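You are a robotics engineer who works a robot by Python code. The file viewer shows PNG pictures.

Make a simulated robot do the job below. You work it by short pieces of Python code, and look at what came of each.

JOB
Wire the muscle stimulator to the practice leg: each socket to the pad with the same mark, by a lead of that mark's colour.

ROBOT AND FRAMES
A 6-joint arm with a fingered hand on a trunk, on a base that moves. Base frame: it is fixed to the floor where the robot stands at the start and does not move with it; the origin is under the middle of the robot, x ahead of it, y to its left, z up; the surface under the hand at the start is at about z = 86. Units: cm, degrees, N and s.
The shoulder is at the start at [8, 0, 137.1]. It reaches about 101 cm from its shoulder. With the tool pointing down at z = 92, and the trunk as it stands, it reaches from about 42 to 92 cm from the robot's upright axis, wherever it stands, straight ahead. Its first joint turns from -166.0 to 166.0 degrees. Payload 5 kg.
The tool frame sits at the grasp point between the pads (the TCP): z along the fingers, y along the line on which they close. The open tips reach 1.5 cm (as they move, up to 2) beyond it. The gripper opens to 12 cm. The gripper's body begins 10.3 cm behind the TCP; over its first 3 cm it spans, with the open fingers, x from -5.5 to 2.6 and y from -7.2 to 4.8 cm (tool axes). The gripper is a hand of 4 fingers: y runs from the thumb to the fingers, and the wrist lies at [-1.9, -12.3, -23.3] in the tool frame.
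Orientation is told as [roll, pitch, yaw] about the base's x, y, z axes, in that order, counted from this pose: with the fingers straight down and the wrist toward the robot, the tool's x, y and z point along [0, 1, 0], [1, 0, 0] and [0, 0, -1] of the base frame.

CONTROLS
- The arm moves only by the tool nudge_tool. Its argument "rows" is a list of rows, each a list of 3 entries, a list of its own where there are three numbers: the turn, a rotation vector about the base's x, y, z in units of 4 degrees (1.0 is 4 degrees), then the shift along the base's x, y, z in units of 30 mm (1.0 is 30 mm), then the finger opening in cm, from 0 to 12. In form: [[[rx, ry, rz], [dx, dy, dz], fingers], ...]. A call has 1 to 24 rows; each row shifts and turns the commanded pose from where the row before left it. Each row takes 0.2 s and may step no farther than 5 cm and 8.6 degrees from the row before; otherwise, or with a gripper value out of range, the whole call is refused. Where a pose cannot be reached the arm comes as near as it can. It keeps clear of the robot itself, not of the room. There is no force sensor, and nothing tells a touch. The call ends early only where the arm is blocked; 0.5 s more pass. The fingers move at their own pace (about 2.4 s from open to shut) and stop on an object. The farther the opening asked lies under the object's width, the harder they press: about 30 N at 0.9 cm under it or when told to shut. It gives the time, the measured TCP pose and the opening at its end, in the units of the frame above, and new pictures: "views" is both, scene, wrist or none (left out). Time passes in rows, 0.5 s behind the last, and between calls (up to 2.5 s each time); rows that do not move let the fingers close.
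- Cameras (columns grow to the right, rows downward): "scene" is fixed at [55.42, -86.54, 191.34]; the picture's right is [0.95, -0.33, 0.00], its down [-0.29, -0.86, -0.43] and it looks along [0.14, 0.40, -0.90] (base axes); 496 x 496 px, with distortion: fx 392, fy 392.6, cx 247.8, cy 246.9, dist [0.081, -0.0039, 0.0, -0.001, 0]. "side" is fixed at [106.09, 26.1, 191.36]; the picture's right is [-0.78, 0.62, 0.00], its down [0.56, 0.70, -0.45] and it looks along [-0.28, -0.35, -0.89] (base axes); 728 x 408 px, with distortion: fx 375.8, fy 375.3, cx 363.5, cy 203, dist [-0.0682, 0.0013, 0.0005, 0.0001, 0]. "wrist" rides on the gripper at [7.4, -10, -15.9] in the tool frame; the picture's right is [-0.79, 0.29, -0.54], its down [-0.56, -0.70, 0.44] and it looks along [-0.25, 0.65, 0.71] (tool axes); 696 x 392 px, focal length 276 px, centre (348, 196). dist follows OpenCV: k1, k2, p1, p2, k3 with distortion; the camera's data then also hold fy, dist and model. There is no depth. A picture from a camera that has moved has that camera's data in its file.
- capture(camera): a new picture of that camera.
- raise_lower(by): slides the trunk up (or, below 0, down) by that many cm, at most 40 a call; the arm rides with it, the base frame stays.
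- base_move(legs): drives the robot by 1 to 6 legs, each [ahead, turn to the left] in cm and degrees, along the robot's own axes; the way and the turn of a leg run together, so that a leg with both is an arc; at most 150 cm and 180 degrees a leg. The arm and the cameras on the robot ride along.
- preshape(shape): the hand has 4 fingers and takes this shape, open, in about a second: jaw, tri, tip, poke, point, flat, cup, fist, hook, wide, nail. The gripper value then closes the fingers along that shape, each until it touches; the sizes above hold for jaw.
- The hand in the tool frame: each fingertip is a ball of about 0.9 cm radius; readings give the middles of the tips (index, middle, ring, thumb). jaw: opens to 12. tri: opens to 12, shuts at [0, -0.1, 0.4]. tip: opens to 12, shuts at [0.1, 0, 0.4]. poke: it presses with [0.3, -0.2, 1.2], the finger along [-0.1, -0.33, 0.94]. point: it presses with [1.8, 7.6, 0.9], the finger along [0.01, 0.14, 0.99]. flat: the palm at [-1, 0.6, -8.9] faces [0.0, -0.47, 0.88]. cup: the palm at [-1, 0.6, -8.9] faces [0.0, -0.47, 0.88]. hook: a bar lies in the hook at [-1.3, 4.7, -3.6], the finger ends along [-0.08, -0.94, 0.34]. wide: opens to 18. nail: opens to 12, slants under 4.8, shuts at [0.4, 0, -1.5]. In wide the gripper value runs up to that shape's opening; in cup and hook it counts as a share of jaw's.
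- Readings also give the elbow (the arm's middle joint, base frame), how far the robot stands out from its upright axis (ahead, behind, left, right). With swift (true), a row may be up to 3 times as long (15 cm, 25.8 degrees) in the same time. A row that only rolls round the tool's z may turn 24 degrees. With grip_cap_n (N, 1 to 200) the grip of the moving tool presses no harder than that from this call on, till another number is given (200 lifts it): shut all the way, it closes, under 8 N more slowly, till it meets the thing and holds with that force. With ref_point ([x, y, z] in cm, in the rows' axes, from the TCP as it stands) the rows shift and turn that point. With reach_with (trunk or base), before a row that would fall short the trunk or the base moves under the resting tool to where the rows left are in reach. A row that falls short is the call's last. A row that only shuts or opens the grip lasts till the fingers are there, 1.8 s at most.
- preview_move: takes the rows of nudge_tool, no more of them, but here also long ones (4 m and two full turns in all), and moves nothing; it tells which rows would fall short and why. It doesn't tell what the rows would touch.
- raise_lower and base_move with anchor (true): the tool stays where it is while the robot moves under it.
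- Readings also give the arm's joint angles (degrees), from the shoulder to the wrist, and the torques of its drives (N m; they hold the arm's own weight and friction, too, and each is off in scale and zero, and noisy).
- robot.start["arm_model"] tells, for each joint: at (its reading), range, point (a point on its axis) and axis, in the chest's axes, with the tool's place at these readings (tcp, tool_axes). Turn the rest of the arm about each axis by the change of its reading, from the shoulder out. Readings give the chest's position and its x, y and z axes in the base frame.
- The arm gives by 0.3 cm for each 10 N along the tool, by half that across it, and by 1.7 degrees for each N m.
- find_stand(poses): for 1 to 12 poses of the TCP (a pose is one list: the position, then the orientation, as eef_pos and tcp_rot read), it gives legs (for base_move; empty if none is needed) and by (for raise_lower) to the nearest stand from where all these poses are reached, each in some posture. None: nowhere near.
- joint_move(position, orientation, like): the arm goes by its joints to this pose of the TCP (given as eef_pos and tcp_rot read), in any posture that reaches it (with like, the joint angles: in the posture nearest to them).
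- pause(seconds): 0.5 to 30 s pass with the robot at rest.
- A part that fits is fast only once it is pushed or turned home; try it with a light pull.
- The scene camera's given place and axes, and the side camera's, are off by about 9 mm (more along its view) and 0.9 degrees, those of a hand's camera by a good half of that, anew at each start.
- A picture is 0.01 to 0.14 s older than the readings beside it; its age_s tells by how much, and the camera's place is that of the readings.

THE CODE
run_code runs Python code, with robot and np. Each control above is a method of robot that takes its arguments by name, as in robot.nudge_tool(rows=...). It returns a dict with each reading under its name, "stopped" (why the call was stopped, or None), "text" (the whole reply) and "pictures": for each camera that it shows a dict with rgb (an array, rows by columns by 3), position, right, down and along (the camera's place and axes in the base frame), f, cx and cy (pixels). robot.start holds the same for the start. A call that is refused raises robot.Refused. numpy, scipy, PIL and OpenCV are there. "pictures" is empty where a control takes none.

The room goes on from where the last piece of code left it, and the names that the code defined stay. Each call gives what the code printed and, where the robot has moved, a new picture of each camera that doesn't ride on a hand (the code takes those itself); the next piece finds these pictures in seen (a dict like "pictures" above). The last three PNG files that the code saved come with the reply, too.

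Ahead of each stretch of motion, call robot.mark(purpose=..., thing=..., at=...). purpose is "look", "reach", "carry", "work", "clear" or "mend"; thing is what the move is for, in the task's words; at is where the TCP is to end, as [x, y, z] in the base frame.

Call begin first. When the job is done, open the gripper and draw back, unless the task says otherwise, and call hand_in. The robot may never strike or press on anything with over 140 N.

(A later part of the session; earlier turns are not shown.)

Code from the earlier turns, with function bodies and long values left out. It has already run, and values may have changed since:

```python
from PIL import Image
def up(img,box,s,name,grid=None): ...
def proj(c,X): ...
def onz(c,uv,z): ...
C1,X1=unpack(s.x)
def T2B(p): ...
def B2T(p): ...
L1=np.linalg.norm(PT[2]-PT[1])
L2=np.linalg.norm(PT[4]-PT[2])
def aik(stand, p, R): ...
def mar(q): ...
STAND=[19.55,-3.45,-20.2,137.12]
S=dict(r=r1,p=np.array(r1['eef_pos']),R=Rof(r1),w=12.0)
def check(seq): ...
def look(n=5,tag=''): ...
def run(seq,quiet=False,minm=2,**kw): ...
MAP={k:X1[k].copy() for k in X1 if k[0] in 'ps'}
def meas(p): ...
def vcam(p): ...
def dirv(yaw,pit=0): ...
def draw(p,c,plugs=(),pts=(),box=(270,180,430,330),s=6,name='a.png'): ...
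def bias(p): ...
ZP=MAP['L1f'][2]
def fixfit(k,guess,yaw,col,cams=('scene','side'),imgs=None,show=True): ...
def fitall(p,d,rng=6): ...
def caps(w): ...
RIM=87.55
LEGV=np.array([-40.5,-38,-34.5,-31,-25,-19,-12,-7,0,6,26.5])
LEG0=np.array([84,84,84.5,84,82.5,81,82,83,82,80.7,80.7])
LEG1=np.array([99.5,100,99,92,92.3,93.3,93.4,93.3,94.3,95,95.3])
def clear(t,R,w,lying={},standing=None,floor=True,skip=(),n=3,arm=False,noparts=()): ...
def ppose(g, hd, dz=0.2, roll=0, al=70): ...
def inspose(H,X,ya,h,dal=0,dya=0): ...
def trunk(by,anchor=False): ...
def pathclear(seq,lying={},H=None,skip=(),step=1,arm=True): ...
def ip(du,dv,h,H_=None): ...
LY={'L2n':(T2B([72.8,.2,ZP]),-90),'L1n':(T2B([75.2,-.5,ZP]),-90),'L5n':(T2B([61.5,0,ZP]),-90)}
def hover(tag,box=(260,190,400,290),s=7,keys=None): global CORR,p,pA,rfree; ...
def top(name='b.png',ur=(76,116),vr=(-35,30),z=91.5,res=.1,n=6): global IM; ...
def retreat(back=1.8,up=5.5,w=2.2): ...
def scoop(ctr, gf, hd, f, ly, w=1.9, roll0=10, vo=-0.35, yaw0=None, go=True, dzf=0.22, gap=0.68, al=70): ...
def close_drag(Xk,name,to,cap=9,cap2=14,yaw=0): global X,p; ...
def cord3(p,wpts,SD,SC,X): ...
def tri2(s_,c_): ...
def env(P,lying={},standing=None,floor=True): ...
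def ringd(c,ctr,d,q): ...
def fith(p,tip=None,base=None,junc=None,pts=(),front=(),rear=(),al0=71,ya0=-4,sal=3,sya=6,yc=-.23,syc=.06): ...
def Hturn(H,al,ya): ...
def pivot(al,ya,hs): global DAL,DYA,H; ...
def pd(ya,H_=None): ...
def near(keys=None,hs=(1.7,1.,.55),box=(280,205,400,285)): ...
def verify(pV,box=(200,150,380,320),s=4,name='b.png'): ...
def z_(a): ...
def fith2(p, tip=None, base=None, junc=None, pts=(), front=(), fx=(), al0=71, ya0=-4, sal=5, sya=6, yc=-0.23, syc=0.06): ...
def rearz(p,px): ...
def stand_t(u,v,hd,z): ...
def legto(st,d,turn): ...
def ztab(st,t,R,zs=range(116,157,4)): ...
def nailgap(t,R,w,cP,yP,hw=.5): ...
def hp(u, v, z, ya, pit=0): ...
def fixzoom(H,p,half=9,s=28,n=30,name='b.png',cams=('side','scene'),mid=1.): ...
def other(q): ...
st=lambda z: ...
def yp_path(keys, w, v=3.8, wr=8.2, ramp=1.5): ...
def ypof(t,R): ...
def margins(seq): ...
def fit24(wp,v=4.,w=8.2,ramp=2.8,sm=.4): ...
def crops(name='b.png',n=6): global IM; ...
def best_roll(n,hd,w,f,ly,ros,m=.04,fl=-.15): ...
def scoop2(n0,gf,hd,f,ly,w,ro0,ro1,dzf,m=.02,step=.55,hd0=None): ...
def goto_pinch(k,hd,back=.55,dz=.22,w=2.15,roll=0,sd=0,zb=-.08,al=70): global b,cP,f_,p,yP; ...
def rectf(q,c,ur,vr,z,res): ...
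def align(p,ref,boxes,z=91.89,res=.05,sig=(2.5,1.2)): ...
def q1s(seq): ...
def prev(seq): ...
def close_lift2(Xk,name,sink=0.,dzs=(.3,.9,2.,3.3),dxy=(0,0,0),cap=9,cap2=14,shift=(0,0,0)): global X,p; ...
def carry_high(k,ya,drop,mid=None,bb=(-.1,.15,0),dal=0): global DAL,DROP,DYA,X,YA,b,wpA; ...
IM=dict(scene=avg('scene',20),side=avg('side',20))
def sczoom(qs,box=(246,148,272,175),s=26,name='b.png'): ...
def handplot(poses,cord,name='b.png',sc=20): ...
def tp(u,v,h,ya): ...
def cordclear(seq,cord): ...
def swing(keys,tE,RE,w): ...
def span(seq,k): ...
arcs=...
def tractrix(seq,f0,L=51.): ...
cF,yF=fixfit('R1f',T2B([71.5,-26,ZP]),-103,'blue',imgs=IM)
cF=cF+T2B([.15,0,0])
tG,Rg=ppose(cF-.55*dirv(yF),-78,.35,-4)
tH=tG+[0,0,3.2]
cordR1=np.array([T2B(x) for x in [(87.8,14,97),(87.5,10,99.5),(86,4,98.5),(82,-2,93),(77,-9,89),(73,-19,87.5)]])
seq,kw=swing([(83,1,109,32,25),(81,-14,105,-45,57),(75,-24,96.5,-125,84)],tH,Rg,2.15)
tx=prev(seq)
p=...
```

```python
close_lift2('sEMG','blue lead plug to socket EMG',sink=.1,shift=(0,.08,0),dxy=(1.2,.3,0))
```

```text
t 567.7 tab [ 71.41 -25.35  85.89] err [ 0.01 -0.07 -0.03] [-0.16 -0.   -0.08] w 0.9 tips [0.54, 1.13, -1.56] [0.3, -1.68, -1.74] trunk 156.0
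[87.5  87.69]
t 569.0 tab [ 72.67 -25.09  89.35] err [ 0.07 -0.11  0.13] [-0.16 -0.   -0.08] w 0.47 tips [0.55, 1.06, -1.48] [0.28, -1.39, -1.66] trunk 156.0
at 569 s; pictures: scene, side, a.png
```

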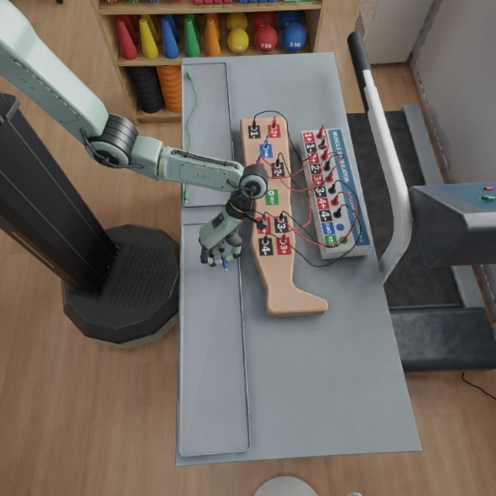

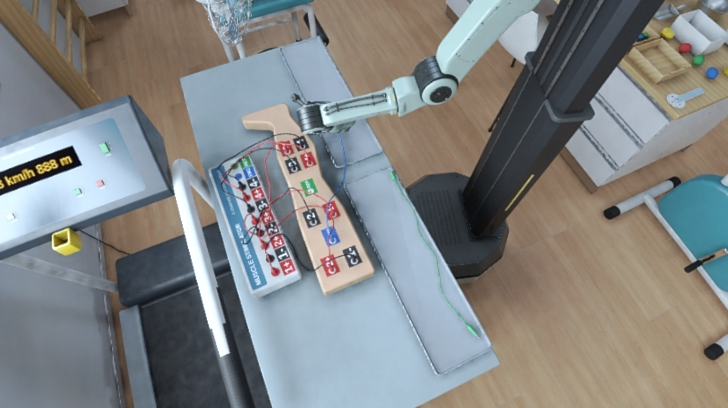

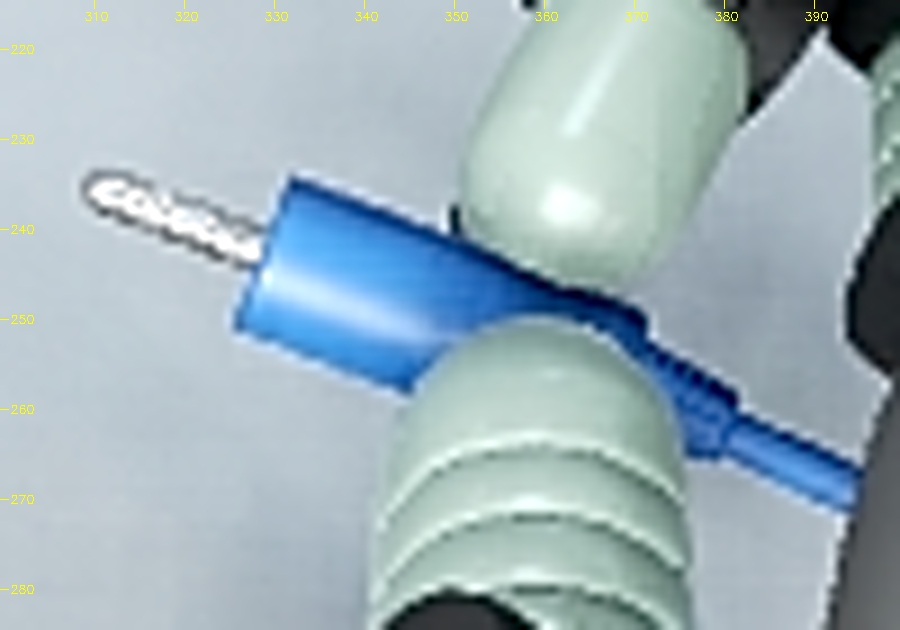

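```python
p['pose']=meas(p); X=MAP['sEMG']; LY.pop('R1f',None); print(B2T(X),B2T(MAP['sREF']),B2T(MAP['s4-']))
H=fith2(p,tip=(308.5,235.0),base=(328.8,242.8),junc=(380.3,262.2),pts=[(335,234.9),(342,237.4),(365,246.8),(370,248.8),(328,252),(335,254.8),(342,257.5)],yc=-.25,syc=.04,al0=71)
st0=STAND[3]; print(L1+L2)
for tr in (118,122,126,130):
  STAND[3]=tr
  for ya in (100,106,112,118,124):
    o=[]
    for al in (71,66,62):
        Hx=Hturn(H,al,-3); t,R=inspose(Hx,X,ya,-1.75); q=aik(STAND,t,R)
        o.append((al,None if q is None else (int(q[1]),int(q[2]),int(q[4]),int(mar(q))),[c for c in clear(t,R,1.9,LY,arm=True,n=4) if c[1]!='stim'][:2]))
    print(tr,ya,o)
STAND[3]=st0
top('b.png',ur=(80,118),vr=(-44,4),z=91.9,res=.065,n=16)
```

```text
[106.72 -16.86  91.89] [106.87 -21.06  91.89] [106.56 -12.67  91.89]
in hand [ 0.85 -0.3  -0.79 71.37 -2.1 ] sd [0.04 0.05 0.09 3.93 2.33] tip [ 3.45 -0.4   0.09] worst 2.1 back 0.66 off 0.56 tip-hole [-33.08 -11.27  -1.45] dir [ 0.24 -0.97  0.03] [ 0.5  1.2 -0.2 -0.4  0.2 -0.1 -0.1 -2.1 -0.5  1.5 -0.4  0.1 -0.6 -0.7  0.1  0.3]
75.10560288947548
118 100 [(71, (45, 68, -84, 30), [(-2.35, 'rimR', 'arm'), (-1.59, 'leg', 'cam')]), (66, (47, 66, -87, 27), [(-1.12, 'rimR', 'arm'), (-0.34, 'table', 'arm')]), (62, (49, 65, -89, 25), [(0.06, 'rimR', 'arm'), (0.1, 's4-', 'idx1')])]
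118 106 [(71, (49, 59, -89, 25), [(-1.59, 'leg', 'cam'), (0.09, 'rimR', 'arm')]), (66, (51, 58, -91, 23), [(-0.04, 'leg', 'cam'), (0.48, 's4-', 'idx1')]), (62, (53, 57, -93, 21), [(0.47, 's4-', 'idx1'), (1.2, 'leg', 'cam')])]
118 112 [(71, (54, 49, -94, 19), [(-1.59, 'leg', 'cam'), (0.86, 's4-', 'idx1')]), (66, (56, 48, -95, 19), [(-0.04, 'leg', 'cam'), (0.86, 's4-', 'idx1')]), (62, (58, 47, -97, 17), [(0.85, 's4-', 'idx1'), (1.2, 'leg', 'cam')])]
118 118 [(71, (61, 35, -98, 11), [(-1.59, 'leg', 'cam'), (1.19, 's4-', 'idx1')]), (66, (63, 34, -99, 14), [(-0.04, 'leg', 'cam'), (1.18, 's4-', 'idx1')]), (62, (65, 32, -100, 14), [(1.18, 's4-', 'idx1'), (1.2, 'leg', 'cam')])]
118 124 [(71, None, [(-1.59, 'leg', 'cam'), (1.49, 's4-', 'idx1')]), (66, None, [(-0.04, 'leg', 'cam'), (1.49, 's4-', 'idx1')]), (62, None, [(1.2, 'leg', 'cam'), (1.49, 's4-', 'idx1')])]
122 100 [(71, (43, 64, -83, 26), [(-1.59, 'leg', 'cam'), (0.11, 's4-', 'idx1')]), (66, (45, 63, -85, 29), [(-0.04, 'leg', 'cam'), (0.11, 's4-', 'idx1')]), (62, (47, 62, -87, 27), [(0.1, 's4-', 'idx1'), (1.2, 'leg', 'cam')])]
122 106 [(71, (48, 55, -88, 20), [(-1.59, 'leg', 'cam'), (0.49, 's4-', 'idx1')]), (66, (50, 55, -90, 24), [(-0.04, 'leg', 'cam'), (0.48, 's4-', 'idx1')]), (62, (51, 53, -91, 23), [(0.47, 's4-', 'idx1'), (1.2, 'leg', 'cam')])]
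122 112 [(71, (53, 44, -92, 14), [(-1.59, 'leg', 'cam'), (0.86, 's4-', 'idx1')]), (66, (55, 43, -94, 18), [(-0.04, 'leg', 'cam'), (0.86, 's4-', 'idx1')]), (62, (57, 42, -95, 19), [(0.85, 's4-', 'idx1'), (1.2, 'leg', 'cam')])]
122 118 [(71, (62, 26, -96, 3), [(-1.59, 'leg', 'cam'), (1.19, 's4-', 'idx1')]), (66, (64, 25, -97, 7), [(-0.04, 'leg', 'cam'), (1.18, 's4-', 'idx1')]), (62, (66, 23, -97, 9), [(1.18, 's4-', 'idx1'), (1.2, 'leg', 'cam')])]
122 124 [(71, None, [(-1.59, 'leg', 'cam'), (1.49, 's4-', 'idx1')]), (66, None, [(-0.04, 'leg', 'cam'), (1.49, 's4-', 'idx1')]), (62, None, [(1.2, 'leg', 'cam'), (1.49, 's4-', 'idx1')])]
126 100 [(71, (42, 59, -81, 21), [(-1.59, 'leg', 'cam'), (0.11, 's4-', 'idx1')]), (66, (44, 59, -83, 25), [(-0.04, 'leg', 'cam'), (0.11, 's4-', 'idx1')]), (62, (46, 58, -85, 29), [(0.1, 's4-', 'idx1'), (1.2, 'leg', 'cam')])]
126 106 [(71, (47, 50, -86, 15), [(-1.59, 'leg', 'cam'), (0.49, 's4-', 'idx1')]), (66, (49, 49, -88, 19), [(-0.04, 'leg', 'cam'), (0.48, 's4-', 'idx1')]), (62, (50, 49, -89, 22), [(0.47, 's4-', 'idx1'), (1.2, 'leg', 'cam')])]
126 112 [(71, (54, 37, -91, 7), [(-1.59, 'leg', 'cam'), (0.86, 's4-', 'idx1')]), (66, (55, 37, -92, 11), [(-0.04, 'leg', 'cam'), (0.86, 's4-', 'idx1')]), (62, (57, 35, -93, 14), [(0.85, 's4-', 'idx1'), (1.2, 'leg', 'cam')])]
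126 118 [(71, None, [(-1.59, 'leg', 'cam'), (1.19, 's4-', 'idx1')]), (66, None, [(-0.04, 'leg', 'cam'), (1.18, 's4-', 'idx1')]), (62, None, [(1.18, 's4-', 'idx1'), (1.2, 'leg', 'cam')])]
126 124 [(71, None, [(-1.59, 'leg', 'cam'), (1.49, 's4-', 'idx1')]), (66, None, [(-0.04, 'leg', 'cam'), (1.49, 's4-', 'idx1')]), (62, None, [(1.2, 'leg', 'cam'), (1.49, 's4-', 'idx1')])]
130 100 [(71, (42, 53, -79, 14), [(-1.59, 'leg', 'cam'), (0.11, 's4-', 'idx1')]), (66, (43, 53, -81, 20), [(-0.04, 'leg', 'cam'), (0.11, 's4-', 'idx1')]), (62, (45, 53, -83, 23), [(0.1, 's4-', 'idx1'), (1.2, 'leg', 'cam')])]
130 106 [(71, (47, 42, -84, 8), [(-1.59, 'leg', 'cam'), (0.49, 's4-', 'idx1')]), (66, (49, 43, -86, 13), [(-0.04, 'leg', 'cam'), (0.48, 's4-', 'idx1')]), (62, (50, 42, -87, 16), [(0.47, 's4-', 'idx1'), (1.2, 'leg', 'cam')])]
130 112 [(71, (57, 24, -89, -2), [(-1.59, 'leg', 'cam'), (0.86, 's4-', 'idx1')]), (66, (58, 24, -89, 2), [(-0.04, 'leg', 'cam'), (0.86, 's4-', 'idx1')]), (62, (59, 23, -89, 5), [(0.85, 's4-', 'idx1'), (1.2, 'leg', 'cam')])]
130 118 [(71, None, [(-1.59, 'leg', 'cam'), (1.19, 's4-', 'idx1')]), (66, None, [(-0.04, 'leg', 'cam'), (1.18, 's4-', 'idx1')]), (62, None, [(1.18, 's4-', 'idx1'), (1.2, 'leg', 'cam')])]
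130 124 [(71, None, [(-1.59, 'leg', 'cam'), (1.49, 's4-', 'idx1')]), (66, None, [(-0.04, 'leg', 'cam'), (1.49, 's4-', 'idx1')]), (62, None, [(1.2, 'leg', 'cam'), (1.49, 's4-', 'idx1')])]
at 569 s; pictures: b.png
```

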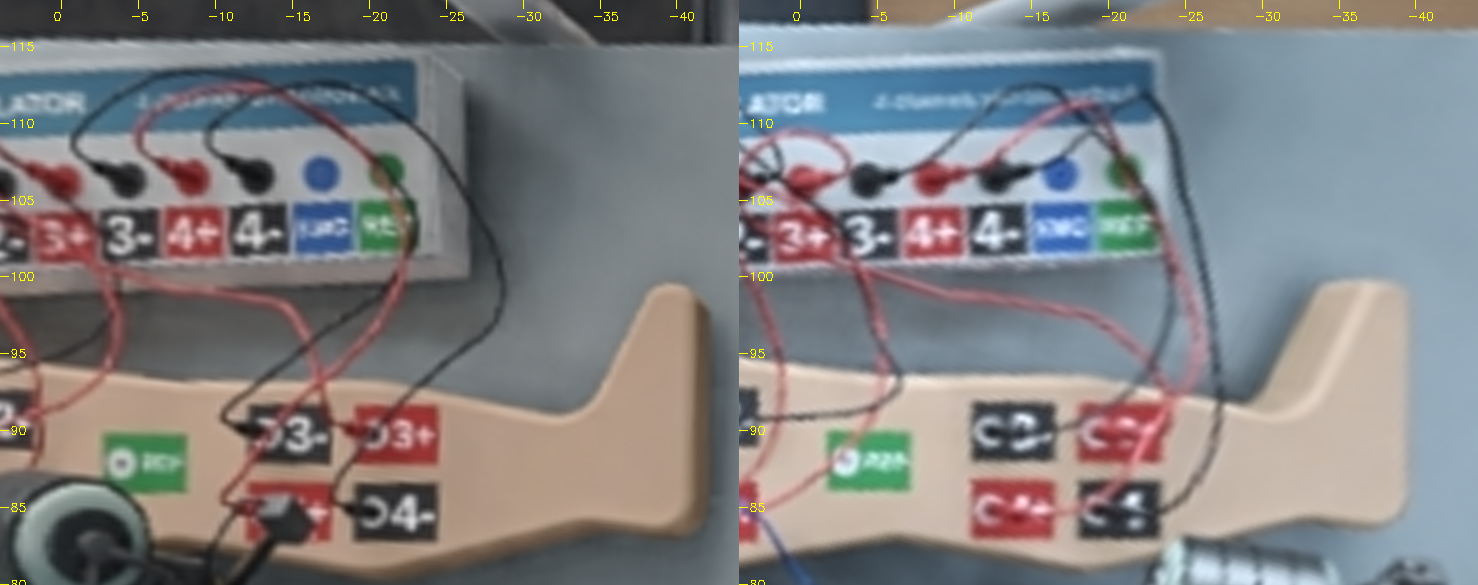

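```python
print(LEGV,LEG0,LEG1); Q,r_,nm=caps(0); print([(Q[i],r_[i]) for i in range(len(Q)) if nm[i]=='cam'])
print(np.round(ypof(S['p'],S['R']),1))
def mq(k):
    q=aik(STAND,*hp(*k)); return '--' if q is None else '%d'%mar(q)
for pos in ((78,-22,98),(84,-20,104),(90,-17,108),(95,-14,109),(98,-12,110)):
    print(pos,' | '.join('%d:'%ya+','.join(mq((*pos,ya,pit)) for pit in(90,80,65,40)) for ya in(-140,-100,-60,-20,20,50,80)))
st0=STAND[3]
for k in ((98,-12,108,80,20),(99,-13,108,90,10),(100,-13,107,95,0),(96,-12,108,70,50)):
    o=[]
    for tr in (156,150,144,138,132,126,122):
        STAND[3]=tr; q=aik(STAND,*hp(*k)); o.append(None if q is None else (int(mar(q)),int(q[4]),int(q[1])))
    print(k,o)
STAND[3]=st0
```

```text
[-40.5 -38.  -34.5 -31.  -25.  -19.  -12.   -7.    0.    6.   26.5] [84.  84.  84.5 84.  82.5 81.  82.  83.  82.  80.7 80.7] [ 99.5 100.   99.   92.   92.3  93.3  93.4  93.3  94.3  95.   95.3]
[(array([  7.85, -11.1 , -17.1 ]), np.float64(1.5)), (array([  7.97, -11.43, -17.47]), np.float64(1.3166666666666667)), (array([  8.08, -11.77, -17.83]), np.float64(1.1333333333333333)), (array([  8.2, -12.1, -18.2]), np.float64(0.95))]
[  72.6  -24.8   90.9 -164.    90.8]
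(78, -22, 98) -140:5,0,-4,-- | -100:29,21,10,1 | -60:41,42,33,21 | -20:47,44,42,46 | 20:25,30,40,41 | 50:13,16,24,44 | 80:7,6,10,22
(84, -20, 104) -140:0,-4,-8,-- | -100:21,13,4,-1 | -60:40,35,25,15 | -20:41,41,40,40 | 20:23,27,35,39 | 50:11,14,22,41 | 80:6,5,8,21
(90, -17, 108) -140:-1,-4,-5,-- | -100:16,10,2,-- | -60:36,29,21,13 | -20:39,37,36,35 | 20:25,27,34,42 | 50:14,16,23,41 | 80:--,8,11,23
(95, -14, 109) -140:3,3,--,-- | -100:17,11,5,-- | -60:36,29,21,15 | -20:41,39,36,35 | 20:29,31,36,49 | 50:20,21,27,44 | 80:--,16,16,28
(98, -12, 110) -140:10,--,--,-- | -100:17,12,9,-- | -60:36,29,22,17 | -20:42,39,36,35 | 20:31,33,38,50 | 50:25,25,29,45 | 80:--,--,20,30
(98, -12, 108, 80, 20) [(46, -68, 20), (40, -74, 22), (34, -80, 25), (29, -85, 29), (24, -90, 34), (19, -95, 40), (16, -98, 44)]
(99, -13, 108, 90, 10) [(27, -71, 24), (36, -75, 24), (35, -79, 26), (31, -83, 30), (27, -87, 34), (23, -91, 39), (21, -93, 43)]
(100, -13, 107, 95, 0) [(7, -71, 26), (18, -74, 26), (28, -77, 26), (34, -80, 29), (31, -83, 32), (29, -85, 37), (27, -87, 40)]
(96, -12, 108, 70, 50) [(29, -85, 29), (23, -91, 32), (16, -98, 35), (10, -104, 39), (5, -109, 45), (1, -113, 51), (-1, -116, 55)]
at 569 s; pictures: none, as the robot has not moved
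```

```python
YA=110; DAL=0; DYA=0
tM,RM=hp(99,-13,107.5,90,8)
seq,kw=swing([(78.5,-24,95.5,-132,90),(84,-21,103.5,-72,90),(90,-17.5,108.5,-10,89),(95,-14.5,109.5,46,83),(98,-13.2,108.8,77,42)],tM,RM,0.)
print(check(seq),q1s(seq),pathclear(seq,LY),span(seq,'pEMG'),kw); tx=prev(seq); print(tx)
arc4=np.array([T2B(x) for x in [(84.7,-12.9,97.5),(87,-15,99),(92,-18,97),(89.8,-12.9,98),(84.8,-19.8,97.5),(87,-22,99),(93,-25,96)]]); print(cordclear(seq,arc4))
robot.mark(purpose='carry',thing='blue lead plug to socket EMG',at=[float(x) for x in inspose(H,X,YA,2.4)[0]])
if 'every row' in tx and check(seq)[2]>=5:
    pL=p; r=run(seq,minm=5,**kw)
    p=look(3,'mid'); Image.fromarray(p['rgb']).resize((1392,784),Image.LANCZOS).save('a.png'); crops('b.png')
```

```text
rows 24 max deg, cm [14.4  2.9]
(24, 'margin', np.float64(7.8), 'min|q6|', 70, 'maxstep', 18) [20, 19, 17, 14, 11, 8, 6, 5, 6, 8, 11, 16, 21, 27, 33, 39, 42, 40, 35, 31, 27, 25, 24, 24] ((2.89, 'p4-', 'th1'), 3) [40.0, 40.0, 39.0, 38.0, 38.0, 37.0, 37.0, 37.0, 36.0, 36.0, 36.0, 36.0, 35.0, 35.0, 35.0, 34.0, 34.0, 34.0, 34.0, 34.0, 33.0, 33.0, 33.0, 33.0] {'swift': True}
every row is in reach
fingertips at the last pose, as now bent (base frame): [[92.5, -37.2, 107.5], [88.2, -37.7, 111.3], [88.4, -38.1, 113.6], [91.8, -39.5, 107.6]]
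(2.1, 'th1', 4)
t 574.2 tab [100.61 -13.11 107.24] err [ 0.01 -0.2   0.14] [-0.27 -0.62 -0.08] w 0.44 tips [0.55, 1.06, -1.48] [0.28, -1.39, -1.66] trunk 156.0
at 574 s; pictures: scene, side, a.png, b.png
```

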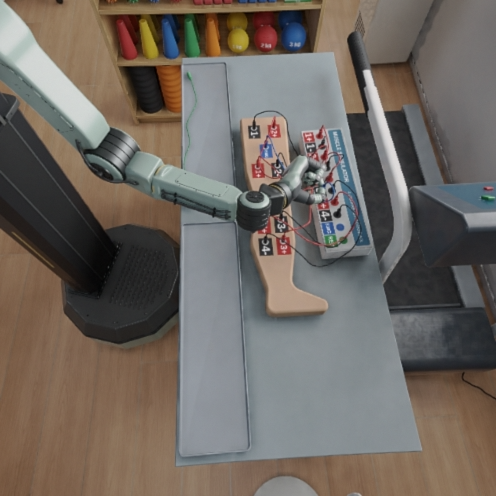

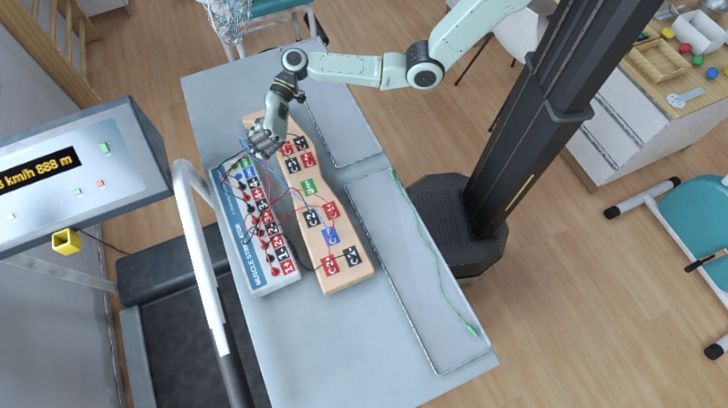

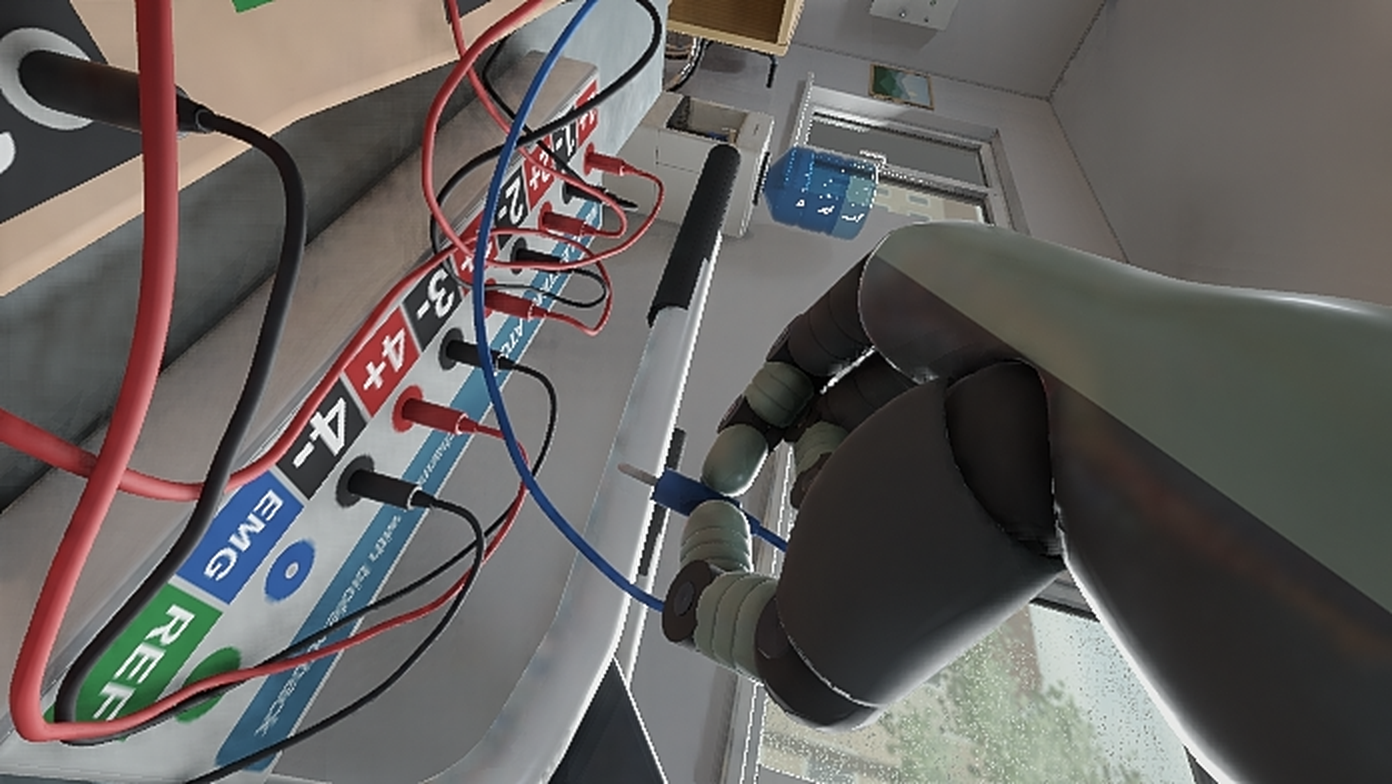

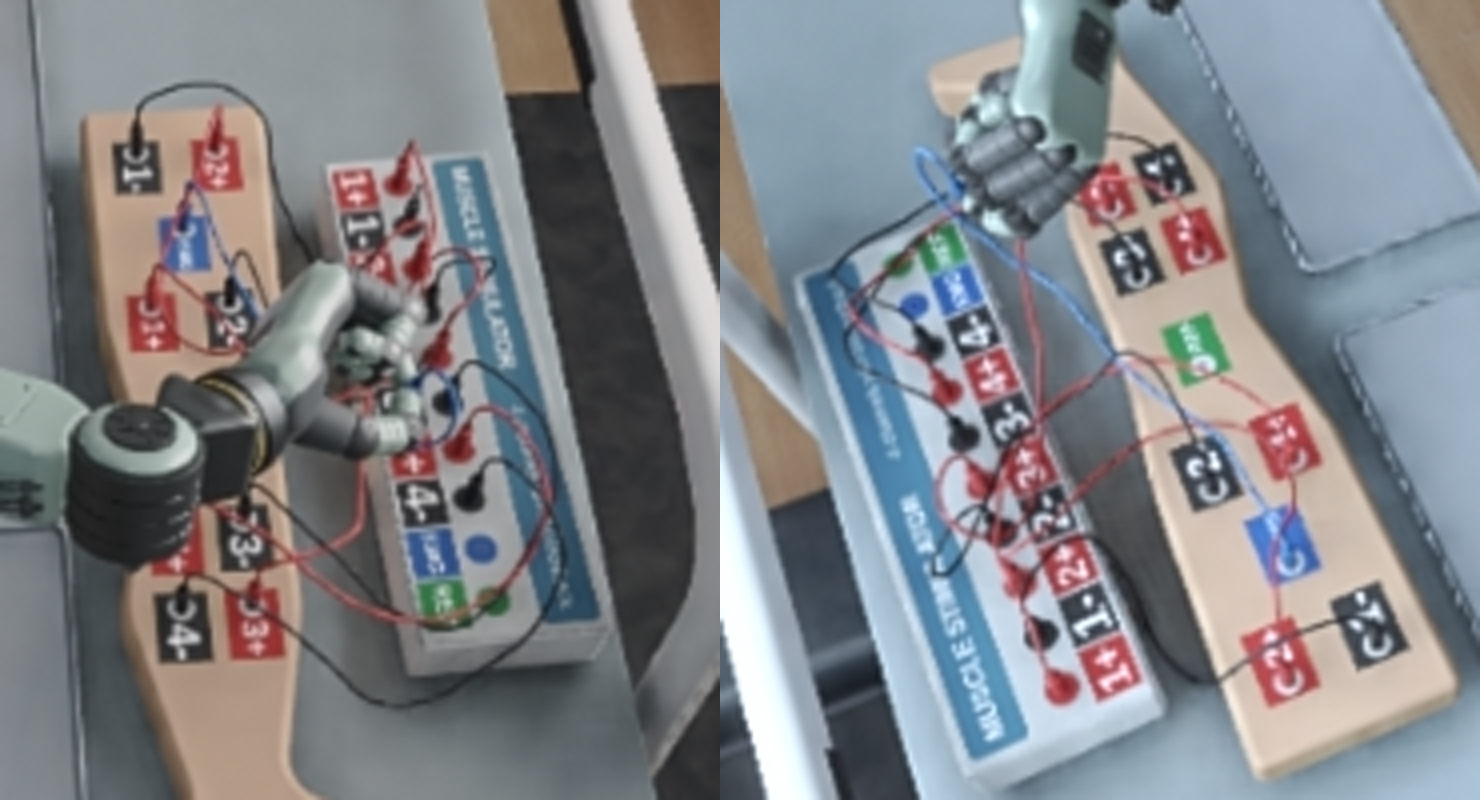

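```python
t0,R0=meas(p); p['pose']=(t0,R0); cw=vcam(p)
wr=np.array([(660,607),(610,572),(570,535),(535,490),(510,440),(492,380),(481,310),(481,250),(492,190),(515,120),(545,65),(590,3)])/2-.25
sd=np.array([(955,190),(945,165),(925,150),(918,160),(935,190),(960,218),(1000,250),(1050,290),(1090,330),(1120,365),(1170,405),(1215,435),(1245,480),(1270,520)],float); sd=(sd-[720,0])/4+[190,100]-.375
def tri_curve(c1,pts,c2,poly,rng=(8,45)):
    D=np.vstack([np.linspace(a,b_,30) for a,b_ in zip(poly[:-1],poly[1:])]); o=[]
    for uv in pts:
        a_=onz(c1,[uv],c1['t'][2]-1)[0]-c1['t']; a_/=np.linalg.norm(a_)
        if a_@c1['R'][:,2]<0: a_=-a_
        Pp=c1['t']+np.outer(np.arange(*rng,.05),a_); d=np.linalg.norm(proj(c2,Pp)[:,None]-D[None],axis=2).min(1)
        loc=[i for i in range(1,len(d)-1) if d[i]<=d[i-1] and d[i]<d[i+1] and d[i]<.6]
        o.append([B2T(Pp[i]).round(1).tolist() for i in loc[::max(1,len(loc)//2)]])
    return o
for x in tri_curve(cw,wr,C1['side'],sd): print(x)
print('tip',B2T(t0+R0@H['tip']),'top',B2T(t0+R0@(H['c']-2.15*H['d'])))
Image.fromarray(np.hstack([up(IM['scene']['rgb'],(295,165,345,215),14,None),up(IM['side']['rgb'],(230,125,280,175),14,None)])).save('b.png')
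```

```text
[[100.1, -16.7, 106.6], [101.4, -16.3, 106.6]]
[[100.1, -16.2, 104.9], [101.1, -15.8, 104.7]]
[[100.7, -15.1, 103.2]]
[[99.9, -14.3, 101.7]]
[[99.0, -13.3, 100.4]]
[[97.9, -11.9, 99.3]]
[[96.7, -10.1, 98.2]]
[[95.8, -8.2, 97.4]]
[[94.9, -6.0, 96.9]]
[[93.8, -2.8, 96.4]]
[[92.6, -0.2, 96.6]]
[[91.2, 3.1, 97.3]]
tip [ 99.08 -13.24 104.15] top [ 99.79 -13.39 109.  ]
at 574 s; pictures: b.png
```

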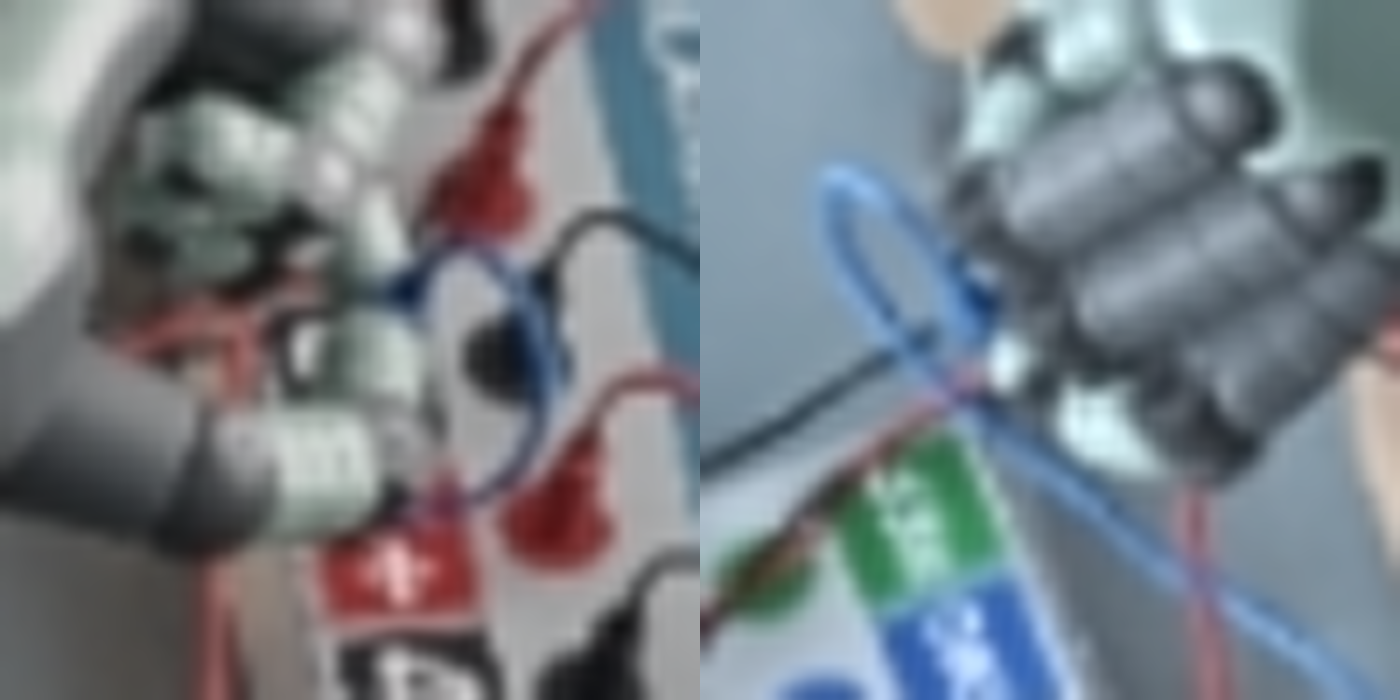

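```python
st0=STAND[3]
for k in ((102,-17,107,100,30),(104,-20,107,105,45),(105,-21,106,105,35),(106,-20,106,108,20),(106.8,-18,104,108,5),(106.8,-17,97.3,108,0)):
    o=[]
    for tr in (156,148,140,134,130,127,124):
        STAND[3]=tr; q=aik(STAND,*hp(*k)); o.append(None if q is None else (int(mar(q)),int(q[4]),int(q[2])))
    print(k,o)
STAND[3]=st0
```

```text
(102, -17, 107, 100, 30) [(26, -82, 33), (23, -91, 51), (16, -98, 60), (12, -102, 64), (10, -104, 66), (9, -105, 67), (7, -107, 67)]
(104, -20, 107, 105, 45) [None, None, None, None, (12, -102, 18), (10, -104, 19), (9, -105, 18)]
(105, -21, 106, 105, 35) [None, None, None, (16, -98, 27), (13, -101, 31), (11, -103, 33), (10, -104, 33)]
(106, -20, 106, 108, 20) [None, None, (19, -91, 25), (18, -96, 37), (16, -98, 41), (14, -100, 43), (13, -101, 44)]
(106.8, -18, 104, 108, 5) [None, None, (7, -86, 29), (18, -90, 43), (22, -92, 48), (21, -93, 51), (20, -94, 53)]
(106.8, -17, 97.3, 108, 0) [None, None, None, (2, -85, 30), (10, -87, 41), (15, -88, 46), (20, -89, 50)]
at 574 s; pictures: none, as the robot has not moved
```

```python
st0=STAND[3]; STAND[3]=127; print(clear(S['p'],S['R'],0,LY,arm=True),aik(STAND,S['p'],S['R']).round()); STAND[3]=st0
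e0=np.array(S['r']['eef_pos']); r=trunk(-29,anchor=True); print(B2T(np.array(r['eef_pos'])-e0),r['text'][:400])
p=look(3,'mid2'); Image.fromarray(p['rgb']).resize((1392,784),Image.LANCZOS).save('a.png')
```

```text
[(2.77, 'rimR', 'arm'), (3.63, 'table', 'arm'), (7.29, 'rimL', 'arm')] [   9.   37.   99.   61.  -89. -109.]
t 579.0 trunk 127.22 tab [100.59 -12.98 107.27] err [-0.01 -0.07  0.17] w 0.44 None
[-0.02  0.13  0.03] time_s: 579.0
eef_pos: [93.8, -38.57, 107.27]
tcp_rot: [-62.7, -4.1, 74.6]
width: 0.44
shape: nail
fingertips: [[0.55, 1.06, -1.48], [-1.09, -0.28, -7.04], [-3.3, -0.43, -7.83], [0.28, -1.39, -1.66]]
joint angles: [9.5, 37.1, 0.0, 98.7, 61.2, -89.0, -109.6]
joint torques: [0.16, 17.32, 1.08, 8.3, 1.72, 1.12, -0.02]
elbow: [51.55, -28.29, 97.24]
trunk travel left (down, up): [-54.9, 29.1]
robot x,
at 579 s; pictures: scene, side, a.png
```

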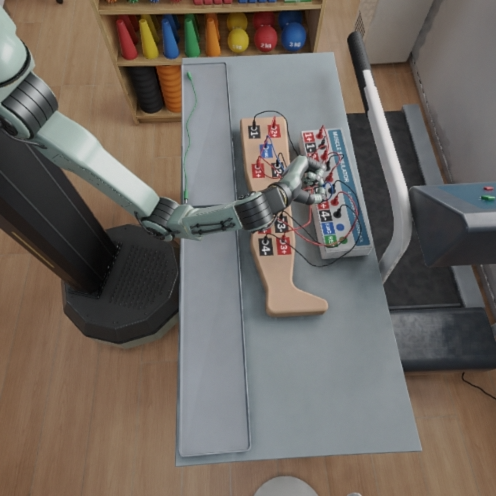

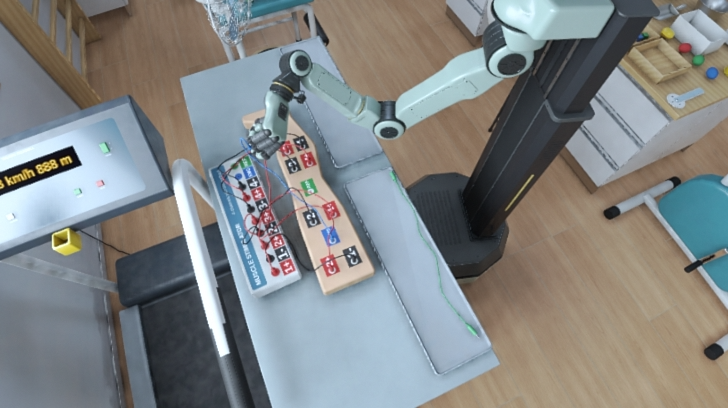

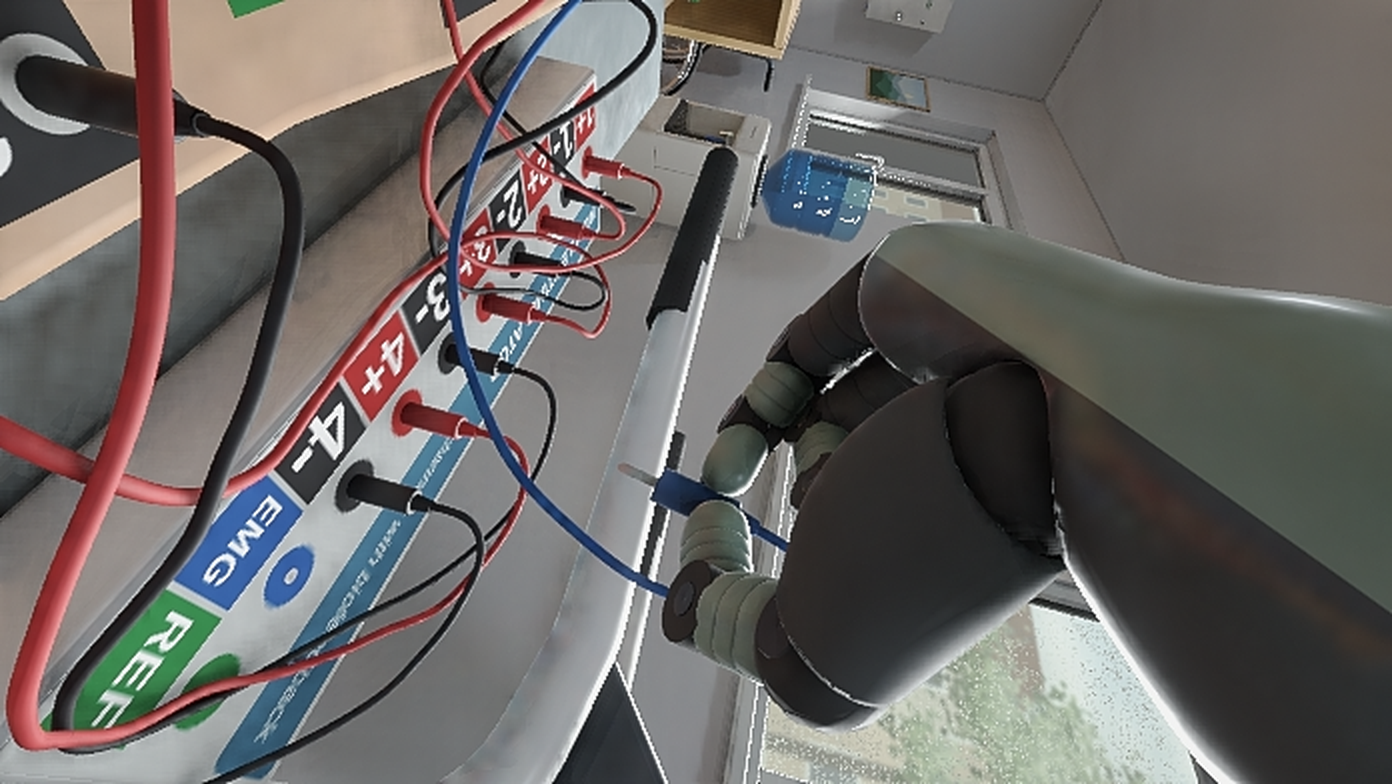

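```python
seq,kw=swing([(100.8,-14.6,107.5,98,30),(103,-18.3,107,104,43)],*hp(104.5,-21,106.5,105,40),0.)
print(check(seq),q1s(seq),pathclear(seq,LY),span(seq,'pEMG'),kw); tx=prev(seq); print(tx)
if 'every row' in tx and check(seq)[2]>=5:
    r=run(seq,minm=5,**kw)
    p=look(3,'tight'); Image.fromarray(p['rgb']).resize((1392,784),Image.LANCZOS).save('a.png'); crops('b.png')
```

```text
rows 9 max deg, cm [8.2 2.5]
(9, 'margin', np.float64(4.3), 'min|q6|', 90, 'maxstep', 17) [38, 40, 44, 50, 56, 64, 72, 76, 77] ((3.19, 'rimR', 'arm'), 0) [33.0, 33.0, 34.0, 34.0, 35.0, 37.0, 39.0, 41.0, 41.0] {}
every row is in reach
fingertips at the last pose, as now bent (base frame): [[95.5, -46.3, 106.4], [94.0, -47.8, 111.9], [95.4, -48.2, 113.7], [95.4, -48.7, 106.6]]
at 579 s; pictures: scene, side
```

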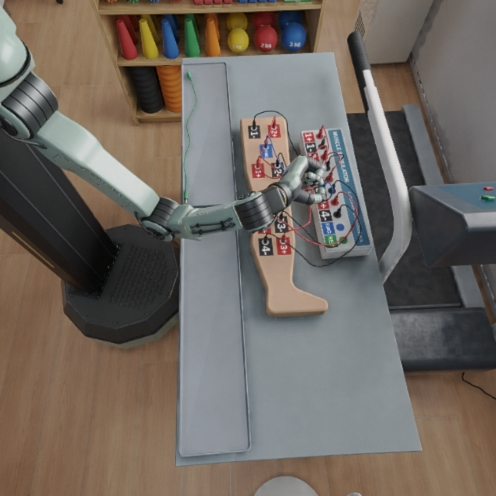

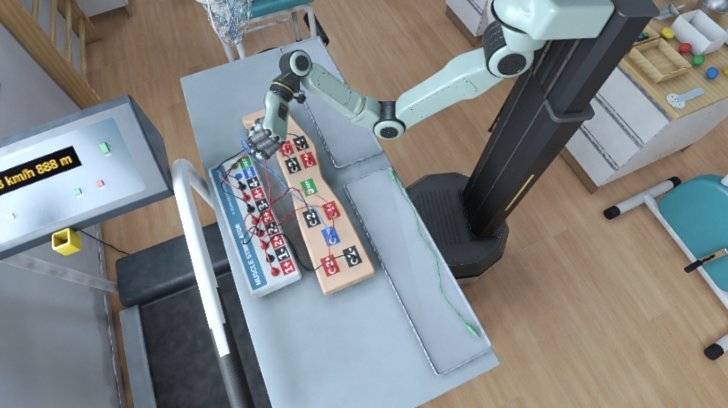

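```python
seq,kw=swing([(101,-14.8,106.5,98,26),(103,-18.3,105.5,104,38)],*hp(104.3,-21,105,105,37),0.)
print(check(seq),q1s(seq),pathclear(seq,LY),span(seq,'pEMG'),kw); tx=prev(seq); print(tx)
if 'every row' in tx and check(seq)[2]>=5:
    r=run(seq,minm=5,**kw)
    p=look(3,'tight'); Image.fromarray(p['rgb']).resize((1392,784),Image.LANCZOS).save('a.png'); crops('b.png')
```

```text
rows 8 max deg, cm [8.  2.5]
(8, 'margin', np.float64(7.1), 'min|q6|', 90, 'maxstep', 16) [38, 41, 45, 51, 59, 66, 70, 72] ((3.25, 'rimR', 'arm'), 0) [33.0, 33.0, 34.0, 35.0, 36.0, 38.0, 40.0, 41.0] {}
every row is in reach
fingertips at the last pose, as now bent (base frame): [[95.3, -46.3, 104.9], [93.5, -47.8, 110.3], [94.9, -48.2, 112.2], [95.2, -48.7, 105.1]]
t 581.1 tab [105.36 -20.64 103.99] err [-0.08 -0.04  0.11] [0.31 0.   0.21] w 0.36 tips [0.46, 0.97, -1.37] [0.4, -1.44, -1.6] trunk 127.22
at 581 s; pictures: scene, side, a.png, b.png
```

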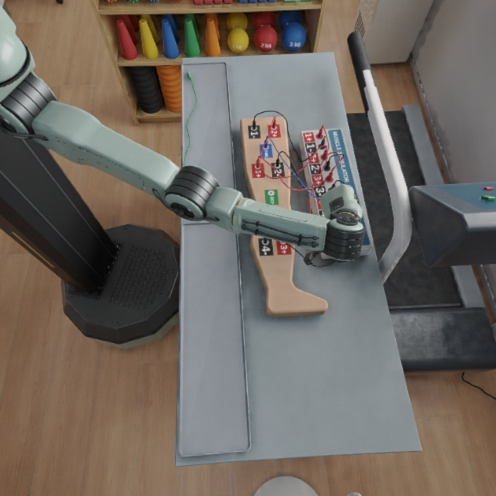

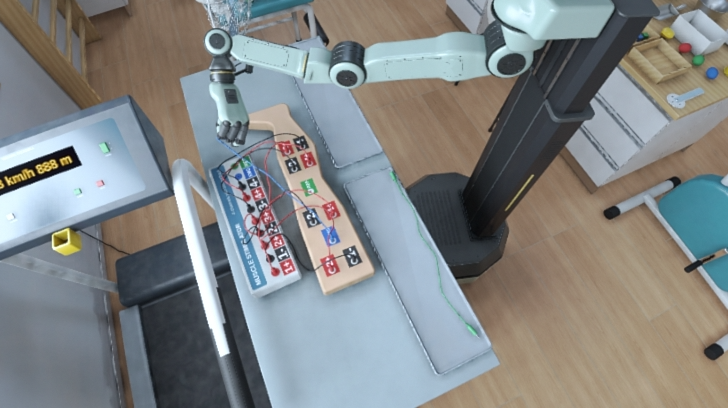

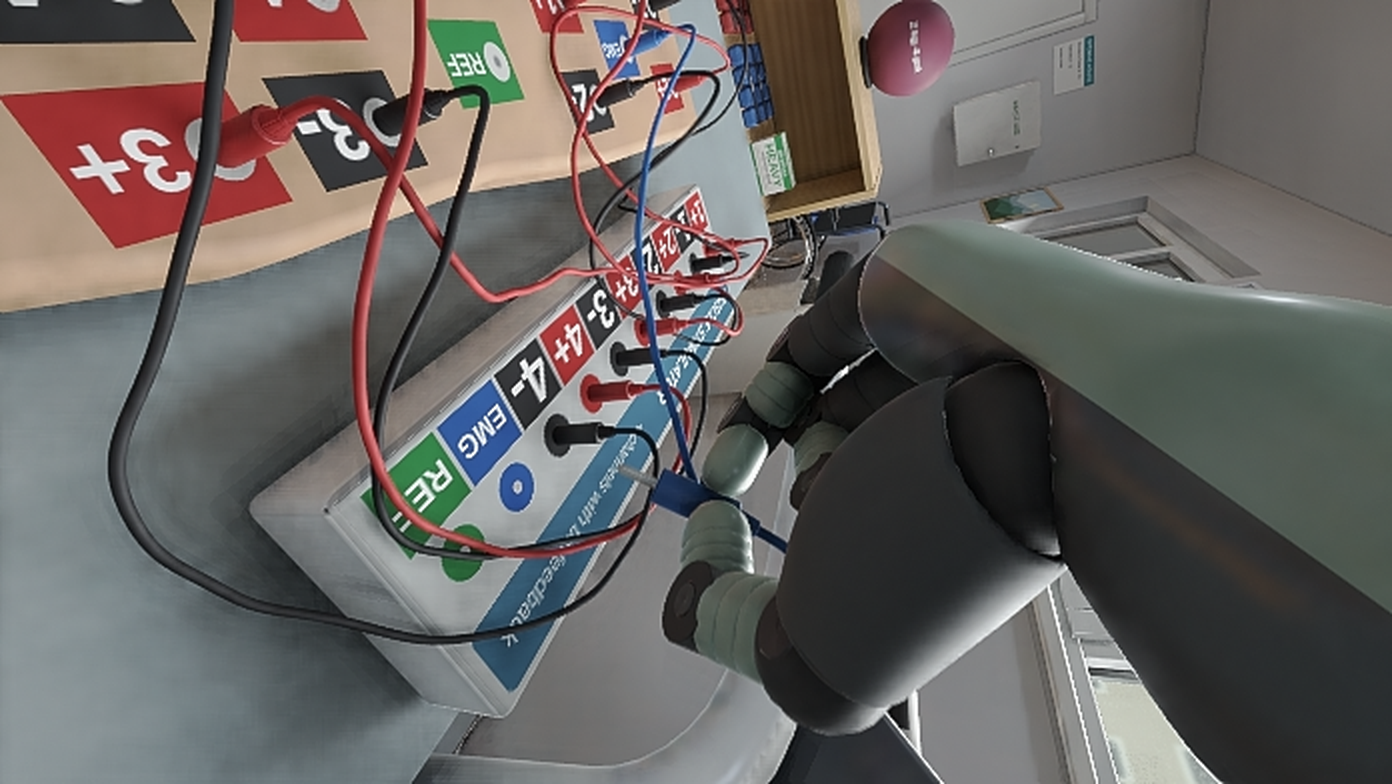

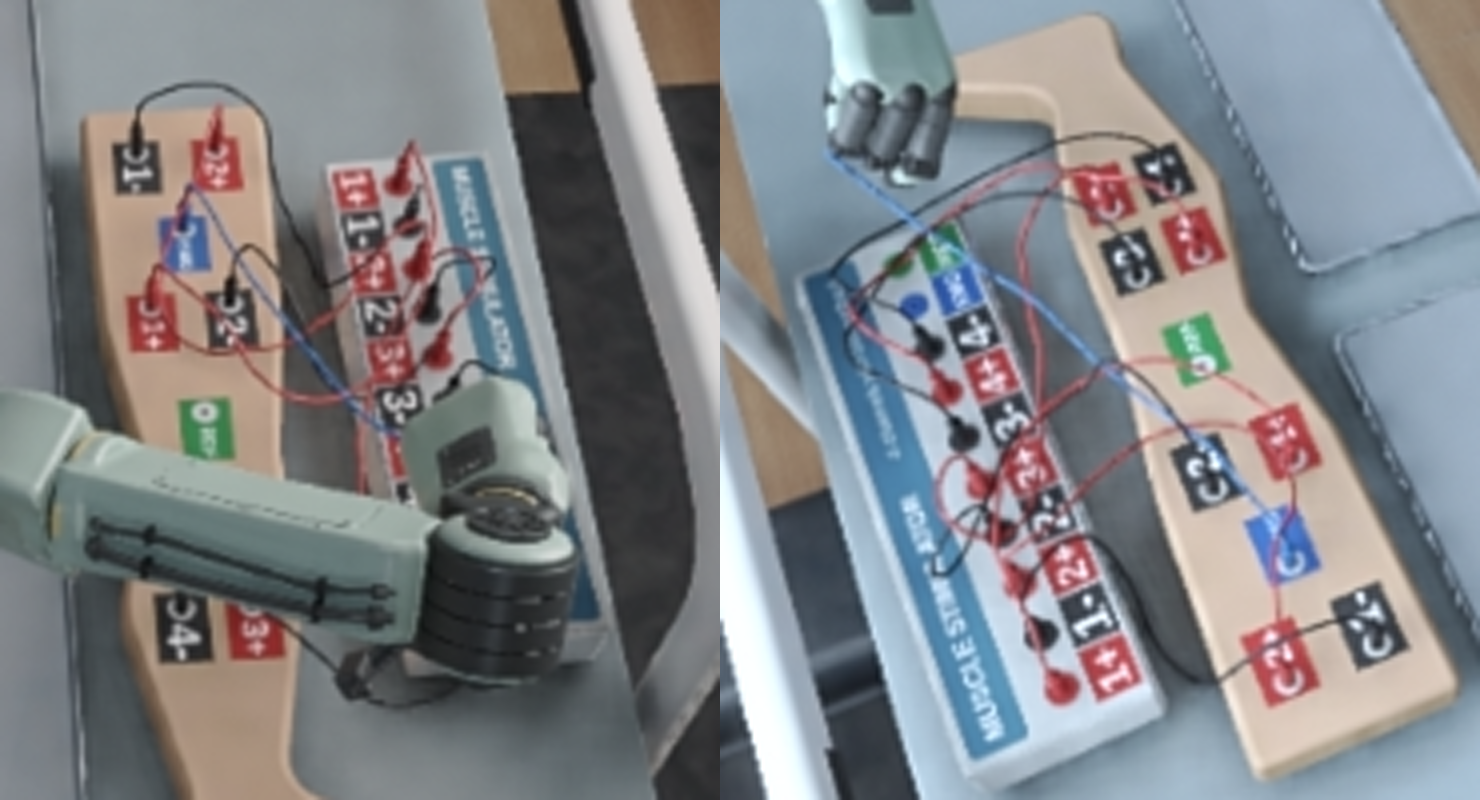

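```python
YA=109; DAL=0; DYA=0; b=(T2B((-.1,.1,.08)),np.eye(3))
tE,RE,_=ip(0,0,2.3); print(np.round(ypof(tE,RE),1))
seq,kw=swing([(105.6,-21,104.5,107,20),(106.6,-20,103,109,4),(106.9,-18.2,100.5,109,0)],tE,RE,0.)
print(check(seq),q1s(seq),pathclear(seq,LY),span(seq,'pEMG'),kw); tx=prev(seq); print(tx); print([clear(*s_,LY,n=2,arm=True) for s_ in seq[-3:]])
if 'every row' in tx and check(seq)[2]>=5:
    r=run(seq,minm=5,**kw)
    hover('over sEMG',box=(250,170,410,300),s=7); fixzoom(H,p,half=16,s=20)
    Image.fromarray(p['rgb']).resize((1392,784),Image.LANCZOS).save('c.png')
```

```text
[106.2 -17.   97.6 108.9  -0.9]
rows 9 max deg, cm [8.2 2.8]
(9, 'margin', np.float64(10.8), 'min|q6|', 90, 'maxstep', 7) [71, 69, 66, 63, 60, 57, 54, 51, 51] ((2.16, 's4-', 'idx1'), 8) [41.0, 41.0, 41.0, 41.0, 41.0, 40.0, 38.0, 37.0, 37.0] {}
every row is in reach
fingertips at the last pose, as now bent (base frame): [[98.1, -42.9, 97.5], [93.5, -44.6, 100.7], [93.5, -44.9, 103.0], [98.1, -45.4, 97.6]]
[[(4.25, 's4-', 'idx1'), (4.77, 'leg', 'cam')], [(2.65, 's4-', 'idx1'), (3.06, 'leg', 'cam')], [(2.16, 's4-', 'idx1'), (2.43, 'leg', 'cam')]]
t 583.7 tab [107.81 -16.37  97.27] err [ 0.13 -0.01 -0.15] [ 0.13 -0.09  0.1 ] w 0.41 tips [0.46, 0.97, -1.37] [0.4, -1.44, -1.6] trunk 127.22
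   sREF [243.72 271.76] [-0.13 -0.47] r 1.16 n 40 rms 0.008 con 80
pnp ['sREF'] [-0.1   0.28  0.06] res 0.2
tip-hole [0.07 0.19 2.26] bias [-0.04  0.29  0.04]
at 584 s; pictures: scene, side, a.png, b.png, c.png
```

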